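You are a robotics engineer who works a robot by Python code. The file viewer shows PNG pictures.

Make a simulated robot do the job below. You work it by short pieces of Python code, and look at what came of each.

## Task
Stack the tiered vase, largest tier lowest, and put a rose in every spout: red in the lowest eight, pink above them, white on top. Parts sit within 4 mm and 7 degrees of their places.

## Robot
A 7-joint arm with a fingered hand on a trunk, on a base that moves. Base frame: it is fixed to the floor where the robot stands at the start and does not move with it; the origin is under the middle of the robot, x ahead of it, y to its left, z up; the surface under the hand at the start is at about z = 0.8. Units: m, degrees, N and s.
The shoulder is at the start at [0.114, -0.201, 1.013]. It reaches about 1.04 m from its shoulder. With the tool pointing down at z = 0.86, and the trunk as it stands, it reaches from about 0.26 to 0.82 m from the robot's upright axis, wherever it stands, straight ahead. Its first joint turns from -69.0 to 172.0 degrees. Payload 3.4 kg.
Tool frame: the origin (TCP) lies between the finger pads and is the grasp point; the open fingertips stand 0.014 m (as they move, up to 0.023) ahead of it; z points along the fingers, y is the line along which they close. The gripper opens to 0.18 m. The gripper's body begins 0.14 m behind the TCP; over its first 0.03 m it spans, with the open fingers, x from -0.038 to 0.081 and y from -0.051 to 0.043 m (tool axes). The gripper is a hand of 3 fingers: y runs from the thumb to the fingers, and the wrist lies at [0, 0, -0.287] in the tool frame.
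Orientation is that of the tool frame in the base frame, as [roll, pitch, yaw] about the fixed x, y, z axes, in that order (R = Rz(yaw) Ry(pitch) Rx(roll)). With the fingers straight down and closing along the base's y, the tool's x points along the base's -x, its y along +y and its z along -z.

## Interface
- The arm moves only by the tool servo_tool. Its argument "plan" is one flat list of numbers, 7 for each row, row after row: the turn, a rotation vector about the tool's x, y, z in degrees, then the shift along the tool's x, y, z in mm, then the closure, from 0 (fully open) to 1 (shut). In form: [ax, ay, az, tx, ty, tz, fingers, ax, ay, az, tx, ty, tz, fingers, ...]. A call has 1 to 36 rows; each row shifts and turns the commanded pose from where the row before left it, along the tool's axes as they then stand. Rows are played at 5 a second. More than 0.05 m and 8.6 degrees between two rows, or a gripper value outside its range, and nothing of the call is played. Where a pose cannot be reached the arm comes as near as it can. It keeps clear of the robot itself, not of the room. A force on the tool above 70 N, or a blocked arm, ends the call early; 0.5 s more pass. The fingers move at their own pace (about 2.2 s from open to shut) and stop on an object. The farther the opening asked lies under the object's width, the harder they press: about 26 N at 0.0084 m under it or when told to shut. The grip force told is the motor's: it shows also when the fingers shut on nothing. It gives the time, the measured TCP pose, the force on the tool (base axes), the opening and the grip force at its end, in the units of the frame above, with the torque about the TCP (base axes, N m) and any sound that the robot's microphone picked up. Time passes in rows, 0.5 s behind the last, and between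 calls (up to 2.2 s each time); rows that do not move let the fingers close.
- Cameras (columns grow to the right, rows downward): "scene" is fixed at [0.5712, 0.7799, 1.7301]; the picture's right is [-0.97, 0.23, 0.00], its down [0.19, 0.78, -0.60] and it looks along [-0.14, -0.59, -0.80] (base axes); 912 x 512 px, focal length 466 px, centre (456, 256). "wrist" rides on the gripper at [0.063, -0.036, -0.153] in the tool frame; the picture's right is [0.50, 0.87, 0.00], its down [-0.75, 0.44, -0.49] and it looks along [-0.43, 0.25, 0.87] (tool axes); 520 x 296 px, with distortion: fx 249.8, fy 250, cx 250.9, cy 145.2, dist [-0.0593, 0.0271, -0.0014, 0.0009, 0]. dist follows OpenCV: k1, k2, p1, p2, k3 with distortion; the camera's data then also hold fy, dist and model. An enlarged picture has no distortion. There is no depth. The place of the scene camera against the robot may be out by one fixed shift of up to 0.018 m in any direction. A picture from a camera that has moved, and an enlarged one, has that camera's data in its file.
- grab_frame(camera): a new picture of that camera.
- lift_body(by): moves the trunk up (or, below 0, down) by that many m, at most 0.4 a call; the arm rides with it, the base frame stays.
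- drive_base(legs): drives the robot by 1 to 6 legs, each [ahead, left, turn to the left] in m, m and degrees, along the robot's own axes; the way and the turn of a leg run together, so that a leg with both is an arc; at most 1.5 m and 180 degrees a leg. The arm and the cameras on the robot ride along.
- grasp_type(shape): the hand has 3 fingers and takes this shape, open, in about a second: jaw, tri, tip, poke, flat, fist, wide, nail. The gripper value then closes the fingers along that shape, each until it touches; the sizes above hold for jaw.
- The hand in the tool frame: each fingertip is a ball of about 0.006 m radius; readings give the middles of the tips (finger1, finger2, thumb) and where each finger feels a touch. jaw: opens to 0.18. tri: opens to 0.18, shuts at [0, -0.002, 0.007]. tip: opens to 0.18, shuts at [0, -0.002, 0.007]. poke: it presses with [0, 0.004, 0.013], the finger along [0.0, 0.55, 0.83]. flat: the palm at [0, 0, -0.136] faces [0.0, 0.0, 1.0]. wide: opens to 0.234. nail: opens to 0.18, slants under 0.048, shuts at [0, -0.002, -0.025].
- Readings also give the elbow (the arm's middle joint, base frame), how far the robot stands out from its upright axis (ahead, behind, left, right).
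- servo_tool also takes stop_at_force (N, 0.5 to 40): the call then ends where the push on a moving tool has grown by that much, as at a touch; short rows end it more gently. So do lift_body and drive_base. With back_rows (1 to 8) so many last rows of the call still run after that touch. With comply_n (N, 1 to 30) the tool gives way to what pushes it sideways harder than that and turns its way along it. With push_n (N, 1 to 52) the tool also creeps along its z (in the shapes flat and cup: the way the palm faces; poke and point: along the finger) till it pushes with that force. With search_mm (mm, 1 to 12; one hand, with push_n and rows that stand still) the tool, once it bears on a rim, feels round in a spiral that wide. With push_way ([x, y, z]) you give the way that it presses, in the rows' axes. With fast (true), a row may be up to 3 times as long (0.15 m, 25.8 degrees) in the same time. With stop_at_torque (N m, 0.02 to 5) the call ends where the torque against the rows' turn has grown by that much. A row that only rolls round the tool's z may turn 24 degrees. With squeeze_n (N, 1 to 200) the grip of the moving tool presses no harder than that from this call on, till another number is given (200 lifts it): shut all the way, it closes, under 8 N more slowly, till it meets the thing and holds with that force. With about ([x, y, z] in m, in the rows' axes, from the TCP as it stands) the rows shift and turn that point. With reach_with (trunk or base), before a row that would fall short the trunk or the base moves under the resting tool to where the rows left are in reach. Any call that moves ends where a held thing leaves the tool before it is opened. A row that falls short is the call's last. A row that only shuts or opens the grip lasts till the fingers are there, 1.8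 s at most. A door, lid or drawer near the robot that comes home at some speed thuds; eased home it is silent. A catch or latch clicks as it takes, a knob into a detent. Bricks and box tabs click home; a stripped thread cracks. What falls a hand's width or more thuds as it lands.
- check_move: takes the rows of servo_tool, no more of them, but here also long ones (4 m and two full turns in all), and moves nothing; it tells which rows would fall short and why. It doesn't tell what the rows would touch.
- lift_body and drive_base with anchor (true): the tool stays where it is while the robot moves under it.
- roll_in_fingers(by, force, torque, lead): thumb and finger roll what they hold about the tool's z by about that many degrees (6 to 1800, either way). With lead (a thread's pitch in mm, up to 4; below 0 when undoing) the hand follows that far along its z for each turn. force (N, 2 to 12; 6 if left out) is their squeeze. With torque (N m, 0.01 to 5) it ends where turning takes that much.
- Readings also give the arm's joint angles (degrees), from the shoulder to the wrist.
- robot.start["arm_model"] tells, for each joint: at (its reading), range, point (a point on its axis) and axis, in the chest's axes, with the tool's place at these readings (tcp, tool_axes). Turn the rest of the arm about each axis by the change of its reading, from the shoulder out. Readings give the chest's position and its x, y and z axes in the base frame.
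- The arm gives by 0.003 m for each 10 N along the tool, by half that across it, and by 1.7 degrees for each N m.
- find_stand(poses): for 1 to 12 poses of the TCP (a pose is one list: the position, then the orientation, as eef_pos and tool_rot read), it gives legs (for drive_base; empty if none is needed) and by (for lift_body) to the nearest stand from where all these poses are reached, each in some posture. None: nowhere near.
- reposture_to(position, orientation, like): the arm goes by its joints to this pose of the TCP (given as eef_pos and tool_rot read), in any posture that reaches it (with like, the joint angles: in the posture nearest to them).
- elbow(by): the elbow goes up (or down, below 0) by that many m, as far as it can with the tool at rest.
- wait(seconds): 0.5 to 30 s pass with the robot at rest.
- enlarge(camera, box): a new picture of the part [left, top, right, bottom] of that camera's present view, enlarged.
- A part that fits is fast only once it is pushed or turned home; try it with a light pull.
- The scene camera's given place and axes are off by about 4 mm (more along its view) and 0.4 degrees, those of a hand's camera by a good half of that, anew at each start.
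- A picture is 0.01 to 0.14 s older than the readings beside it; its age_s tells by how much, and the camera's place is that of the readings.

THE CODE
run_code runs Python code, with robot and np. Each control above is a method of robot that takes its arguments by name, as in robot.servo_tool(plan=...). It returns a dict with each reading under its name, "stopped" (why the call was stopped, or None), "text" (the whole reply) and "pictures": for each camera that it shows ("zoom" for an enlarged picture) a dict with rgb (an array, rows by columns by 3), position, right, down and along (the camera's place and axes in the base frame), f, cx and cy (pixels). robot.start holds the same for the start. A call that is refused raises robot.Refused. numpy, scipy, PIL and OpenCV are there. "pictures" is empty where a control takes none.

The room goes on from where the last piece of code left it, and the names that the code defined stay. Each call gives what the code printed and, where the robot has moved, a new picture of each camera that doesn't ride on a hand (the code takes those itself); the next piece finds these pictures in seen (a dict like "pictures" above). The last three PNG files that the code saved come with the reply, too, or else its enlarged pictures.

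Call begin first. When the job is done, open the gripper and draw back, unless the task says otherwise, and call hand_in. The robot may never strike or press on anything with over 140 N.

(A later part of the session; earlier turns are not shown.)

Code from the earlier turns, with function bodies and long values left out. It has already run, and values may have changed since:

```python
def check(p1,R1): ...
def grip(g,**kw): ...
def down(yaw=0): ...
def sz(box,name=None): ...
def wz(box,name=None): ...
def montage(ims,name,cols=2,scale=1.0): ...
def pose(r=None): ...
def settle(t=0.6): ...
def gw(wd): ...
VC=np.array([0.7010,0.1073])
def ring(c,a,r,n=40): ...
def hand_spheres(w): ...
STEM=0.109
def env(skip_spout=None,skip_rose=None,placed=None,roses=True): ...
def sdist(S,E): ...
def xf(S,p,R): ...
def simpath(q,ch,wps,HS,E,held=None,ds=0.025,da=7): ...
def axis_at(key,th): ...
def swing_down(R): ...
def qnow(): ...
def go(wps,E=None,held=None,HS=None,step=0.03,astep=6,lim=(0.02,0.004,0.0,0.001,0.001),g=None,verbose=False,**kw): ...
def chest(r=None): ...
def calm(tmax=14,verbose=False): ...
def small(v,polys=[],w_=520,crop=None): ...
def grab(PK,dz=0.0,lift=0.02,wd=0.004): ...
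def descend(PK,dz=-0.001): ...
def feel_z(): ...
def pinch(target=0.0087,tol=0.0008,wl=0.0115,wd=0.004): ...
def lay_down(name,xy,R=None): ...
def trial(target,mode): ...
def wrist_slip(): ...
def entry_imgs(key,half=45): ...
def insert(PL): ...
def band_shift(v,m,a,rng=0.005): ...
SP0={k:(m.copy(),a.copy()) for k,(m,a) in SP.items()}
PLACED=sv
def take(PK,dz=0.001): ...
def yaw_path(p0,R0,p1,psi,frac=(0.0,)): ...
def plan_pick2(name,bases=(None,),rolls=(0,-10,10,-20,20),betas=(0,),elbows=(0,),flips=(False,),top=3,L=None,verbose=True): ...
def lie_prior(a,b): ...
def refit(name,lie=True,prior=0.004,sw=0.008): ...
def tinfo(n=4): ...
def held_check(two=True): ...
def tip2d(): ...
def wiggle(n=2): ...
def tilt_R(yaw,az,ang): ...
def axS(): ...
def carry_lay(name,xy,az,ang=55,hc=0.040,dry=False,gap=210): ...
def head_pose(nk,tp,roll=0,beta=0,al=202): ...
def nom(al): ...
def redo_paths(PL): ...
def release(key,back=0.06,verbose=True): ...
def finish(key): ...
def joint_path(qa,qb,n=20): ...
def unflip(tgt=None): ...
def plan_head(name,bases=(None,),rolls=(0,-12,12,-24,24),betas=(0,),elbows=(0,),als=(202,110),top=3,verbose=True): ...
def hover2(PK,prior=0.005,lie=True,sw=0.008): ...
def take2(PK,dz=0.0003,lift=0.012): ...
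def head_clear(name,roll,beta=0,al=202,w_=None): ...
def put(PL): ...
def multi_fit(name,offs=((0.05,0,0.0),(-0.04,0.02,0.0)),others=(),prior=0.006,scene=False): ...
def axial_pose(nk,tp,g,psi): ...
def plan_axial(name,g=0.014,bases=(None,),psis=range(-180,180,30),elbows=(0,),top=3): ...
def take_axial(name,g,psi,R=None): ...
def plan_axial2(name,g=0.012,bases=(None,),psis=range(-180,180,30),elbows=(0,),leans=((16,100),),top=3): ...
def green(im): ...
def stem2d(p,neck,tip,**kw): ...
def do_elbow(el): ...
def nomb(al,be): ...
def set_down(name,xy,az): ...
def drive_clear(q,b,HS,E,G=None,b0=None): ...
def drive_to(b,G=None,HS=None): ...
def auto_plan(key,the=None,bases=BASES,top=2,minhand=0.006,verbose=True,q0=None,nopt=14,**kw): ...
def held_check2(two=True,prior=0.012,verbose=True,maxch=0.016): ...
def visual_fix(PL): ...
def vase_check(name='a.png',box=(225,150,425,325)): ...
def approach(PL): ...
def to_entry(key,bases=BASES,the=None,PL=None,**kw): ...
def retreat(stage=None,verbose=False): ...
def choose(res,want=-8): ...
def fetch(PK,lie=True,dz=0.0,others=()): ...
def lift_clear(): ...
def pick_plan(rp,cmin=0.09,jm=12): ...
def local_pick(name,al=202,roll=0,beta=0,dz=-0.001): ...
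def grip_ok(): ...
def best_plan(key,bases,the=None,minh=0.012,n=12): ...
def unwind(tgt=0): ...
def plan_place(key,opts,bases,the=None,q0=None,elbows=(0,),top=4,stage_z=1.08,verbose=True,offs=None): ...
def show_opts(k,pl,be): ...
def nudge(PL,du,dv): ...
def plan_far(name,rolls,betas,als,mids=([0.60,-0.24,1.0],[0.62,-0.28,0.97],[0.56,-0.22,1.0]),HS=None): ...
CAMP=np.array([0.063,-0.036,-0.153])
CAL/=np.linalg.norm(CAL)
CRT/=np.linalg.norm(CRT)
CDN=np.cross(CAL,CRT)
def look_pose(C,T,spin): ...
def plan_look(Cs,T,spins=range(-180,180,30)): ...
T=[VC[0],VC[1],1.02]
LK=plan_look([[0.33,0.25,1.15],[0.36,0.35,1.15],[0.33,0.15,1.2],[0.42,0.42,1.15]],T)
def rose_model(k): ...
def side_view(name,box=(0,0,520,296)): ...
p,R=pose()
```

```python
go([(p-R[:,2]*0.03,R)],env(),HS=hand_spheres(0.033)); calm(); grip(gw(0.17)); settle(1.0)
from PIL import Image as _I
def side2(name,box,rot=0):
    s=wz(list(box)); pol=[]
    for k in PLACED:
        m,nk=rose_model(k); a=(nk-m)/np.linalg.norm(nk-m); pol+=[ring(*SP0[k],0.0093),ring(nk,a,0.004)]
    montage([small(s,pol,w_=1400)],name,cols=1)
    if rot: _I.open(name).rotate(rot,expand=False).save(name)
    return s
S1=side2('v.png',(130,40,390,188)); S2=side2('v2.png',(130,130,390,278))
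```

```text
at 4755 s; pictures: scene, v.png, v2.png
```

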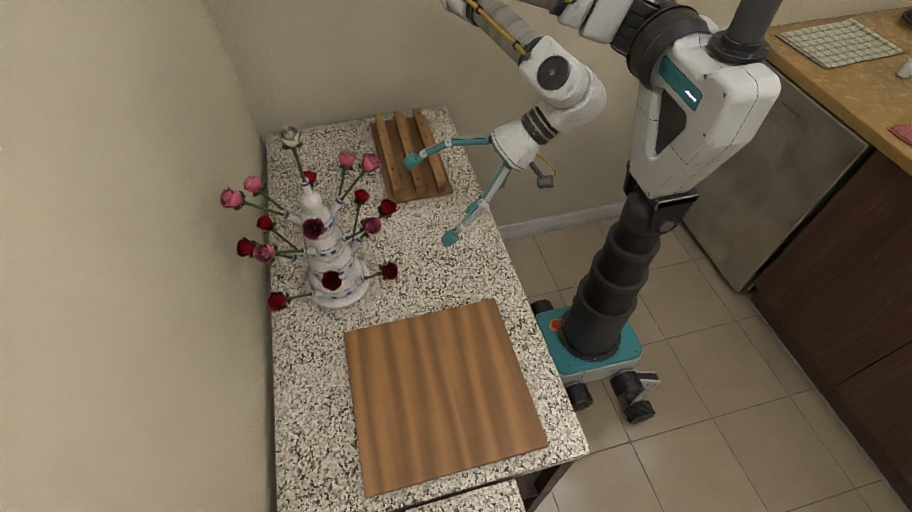

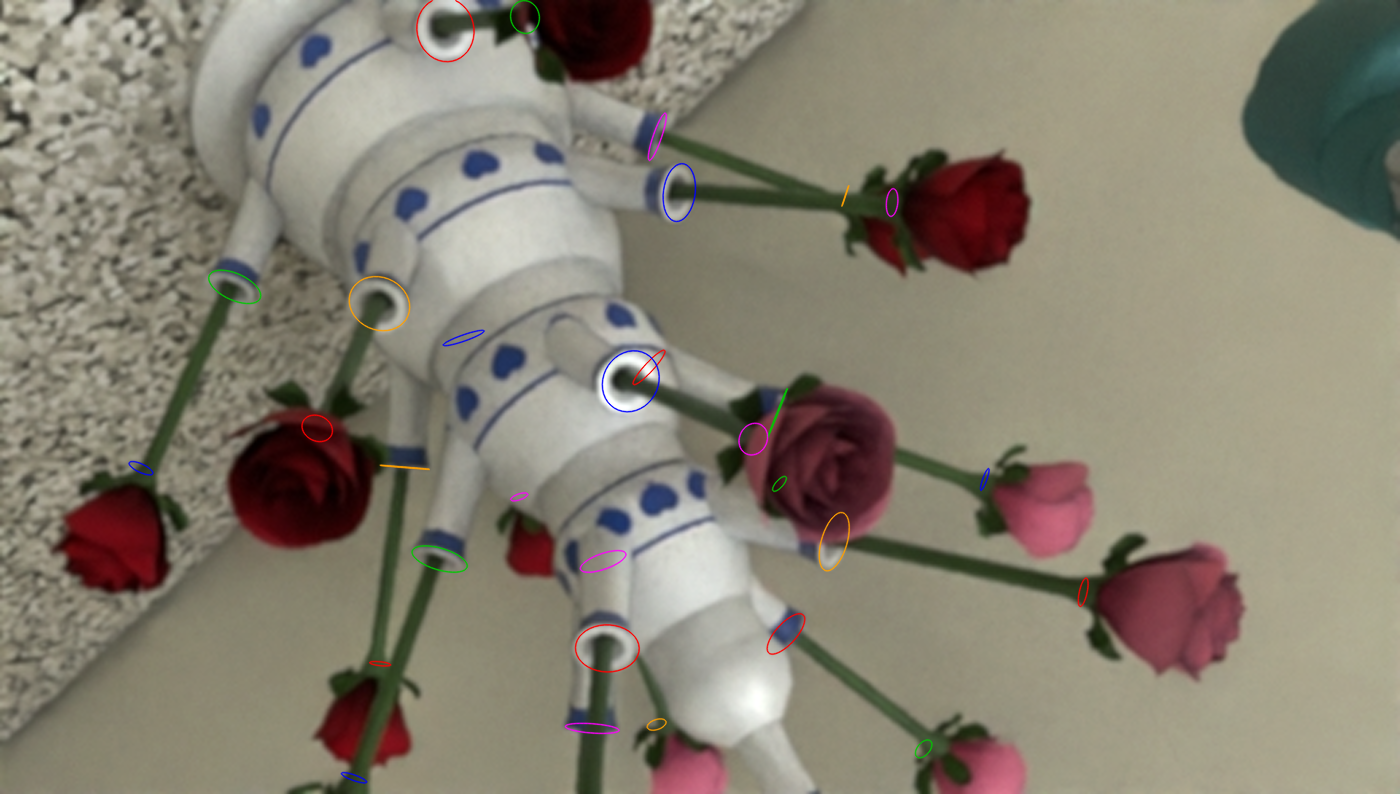

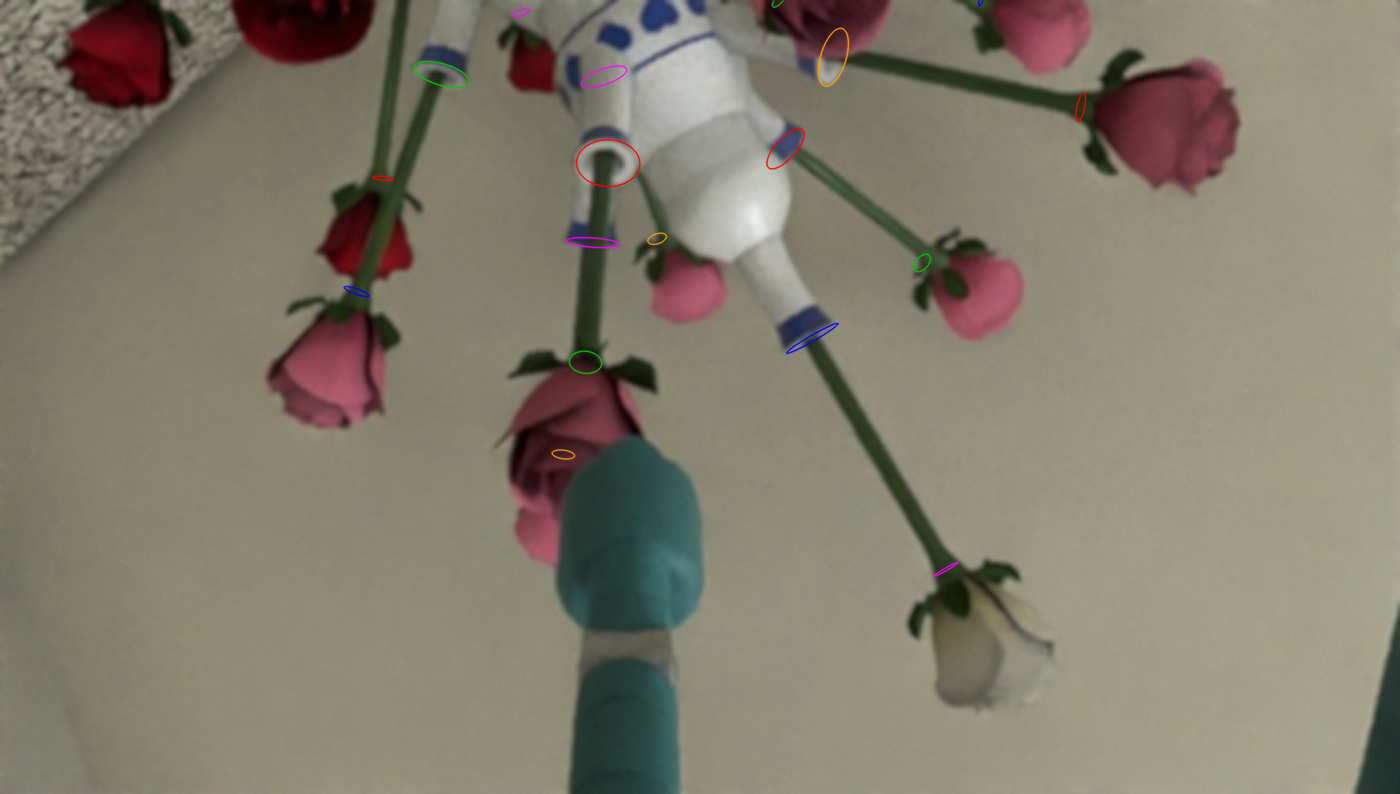

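```python
for k in sorted(SP0): m,a=SP0[k]; print(k,m.round(4),'az %.1f'%np.degrees(np.arctan2(a[1],a[0])))
grip(gw(0.06)); settle(0.6)
p,R=pose(); HS=hand_spheres(0.06); best_=None
for S in ([0.36,0.10,1.12],[0.35,0.0,1.12],[0.38,0.2,1.12],[0.35,-0.05,1.15]):
    for dpsi in (0,-40,40,-80,80):
        W=[(np.array(S),down(swing_down(R)+dpsi))]; r=simpath(qnow(),chest(),W,HS,env())
        if r['ok']:
            sc=min(r['c'][:4].min(),0.09)+0.001*min(r['jm'],15)+0.2*r['C'][-1,3]
            if best_ is None or sc>best_[0]: best_=(sc,W,r['c'],r['C'][-1],r['jm'])
print(best_[1][0][0],(best_[2]*1000).round(0),(best_[3]*1000).round(0),best_[4])
go(best_[1],env(),HS=HS); calm()
print(round(1000*sdist(xf(hand_spheres(0.18),*pose()),env())))
a0=robot.start['pictures']['scene']['rgb']; a1=robot.grab_frame(camera='scene')['pictures']['scene']['rgb']
_I.fromarray(np.vstack([a0,a1]).astype(np.uint8)).save('cmp.png')
```

```text
(1, 0) [0.7536 0.1753 0.869 ] az 52.3
(1, 1) [0.633  0.1599 0.869 ] az 142.3
(1, 2) [0.6484 0.0393 0.869 ] az -127.7
(1, 3) [0.769  0.0547 0.869 ] az -37.7
(2, 0) [0.7761 0.1169 0.933 ] az 7.3
(2, 1) [0.6914 0.1824 0.933 ] az 97.3
(2, 2) [0.6259 0.0977 0.933 ] az -172.7
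(2, 3) [0.7106 0.0322 0.933 ] az -82.7
(3, 0) [0.7411 0.1591 0.997 ] az 52.3
(3, 1) [0.6492 0.1474 0.997 ] az 142.3
(3, 2) [0.6609 0.0555 0.997 ] az -127.7
(3, 3) [0.7528 0.0672 0.997 ] az -37.7
(4, 0) [0.7565 0.1144 1.0612] az 7.3
(4, 1) [0.6939 0.1628 1.0612] az 97.3
(4, 2) [0.6455 0.1002 1.0612] az -172.7
(4, 3) [0.7081 0.0518 1.0612] az -82.7
(5, 0) [0.701  0.1073 1.1295] az 0.0
[ 0.35 -0.05  1.15] [ 118.  402.  275.   98. 1000.] [ 118.  431.  298.  210. 1000.] 9.1639573538271
184
at 4764 s; pictures: scene, cmp.png
```

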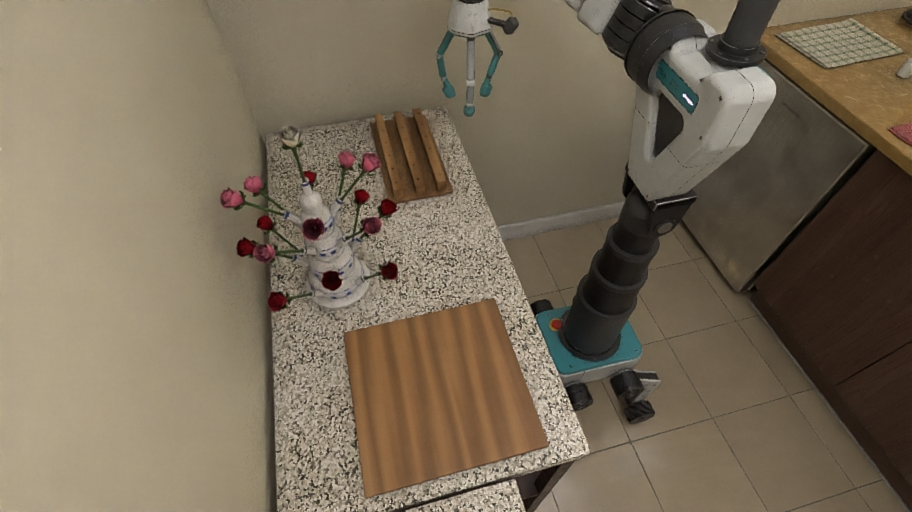

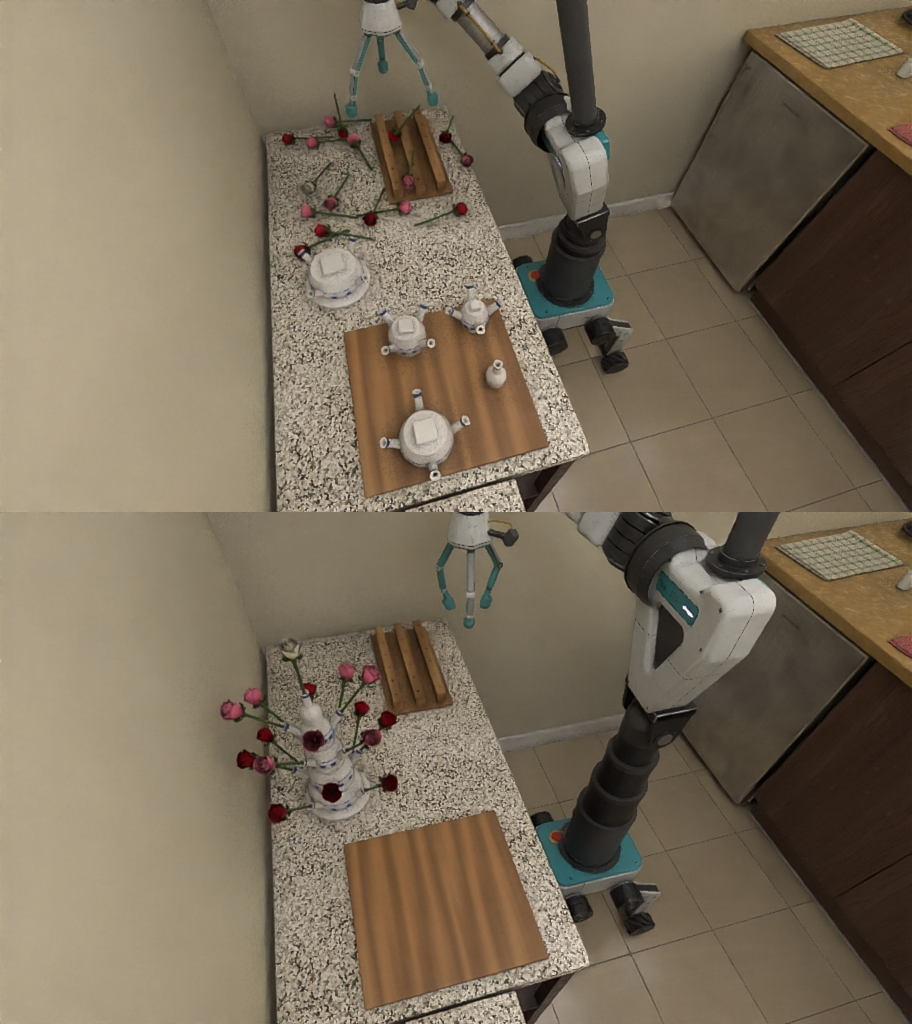

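```python
grip(0.0); r=robot.wait(seconds=5); print(r['text'][:600])
s=sz([205,110,425,325]); montage([small(s,[],w_=1400)],'v.png',cols=1)
```

```text
clock: 4770.7
eef_pos: [0.351, -0.051, 1.1492]
tool_rot: [-179.9, 0.2, 108.5]
contact_force: [-0.5, 0.7, 0.2]
mean force: [-0.02, -0.09, -0.01]
moment: [-0.03, 0.02, -0.03]
gripper_width: 0.1797
gripper_force: 0.0
shape: jaw
fingertips: [[0.0825, 0.049, 0.0074], [-0.0828, 0.0474, 0.0071], [-0.0002, -0.0961, 0.0072]]
joint angles: [111.5, 68.4, -87.7, 121.8, -72.3, 104.2, -142.4]
elbow: [0.1871, -0.3494, 1.3469]
trunk travel left (down, up): [-0.391, 0.152]
robot x, y, heading: [-0.0004, 0.1954, 0.6]
stands out: [0.459, 0.282, 0.263, 0.627]
chest position: [0.006, 0.1924, 1.2845]
chest axes: [[
at 4771 s; pictures: scene, v.png
```

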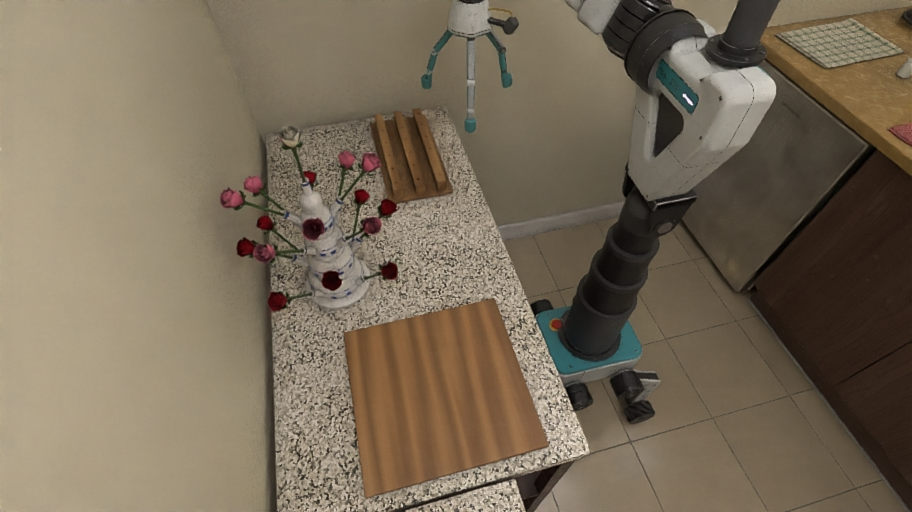

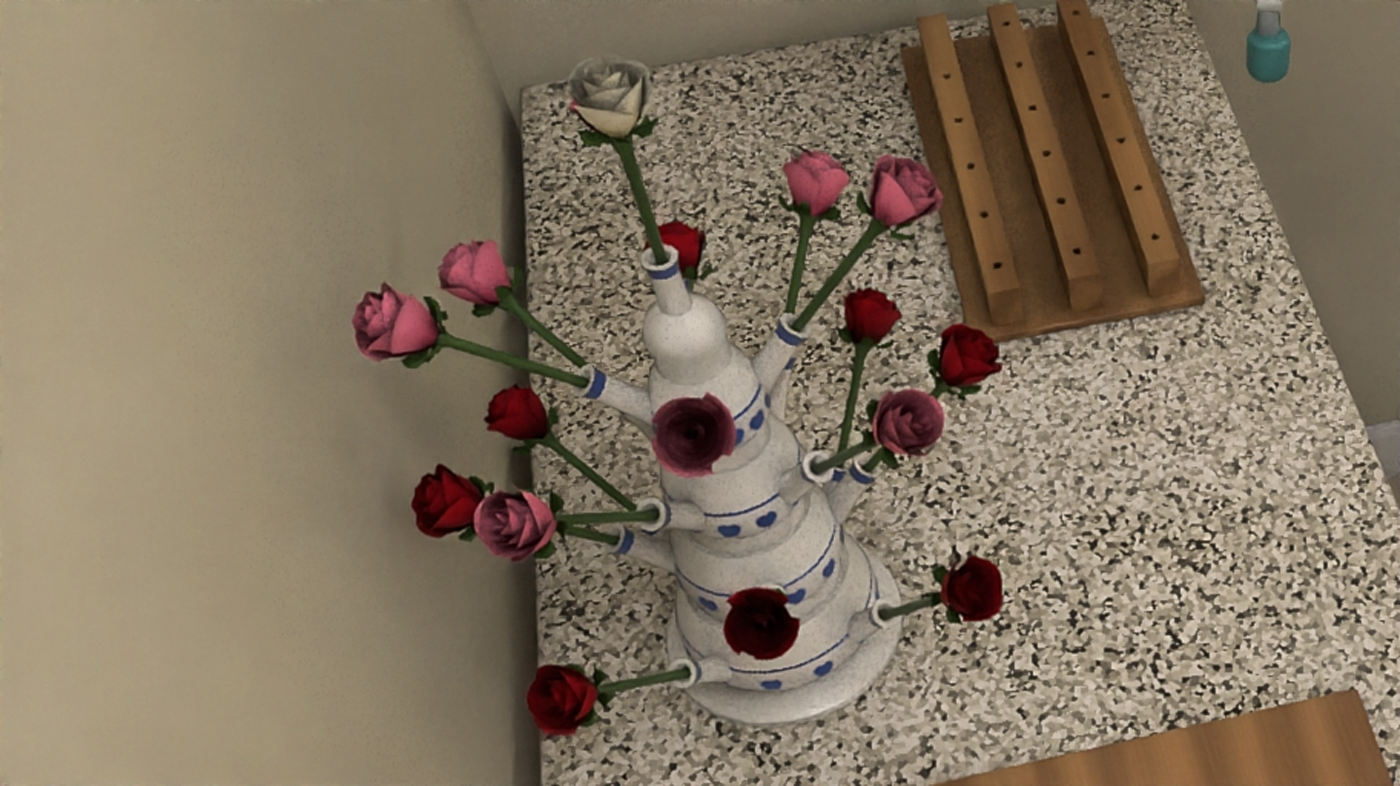

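Request:
hand_in()

```text
Handed in.
```

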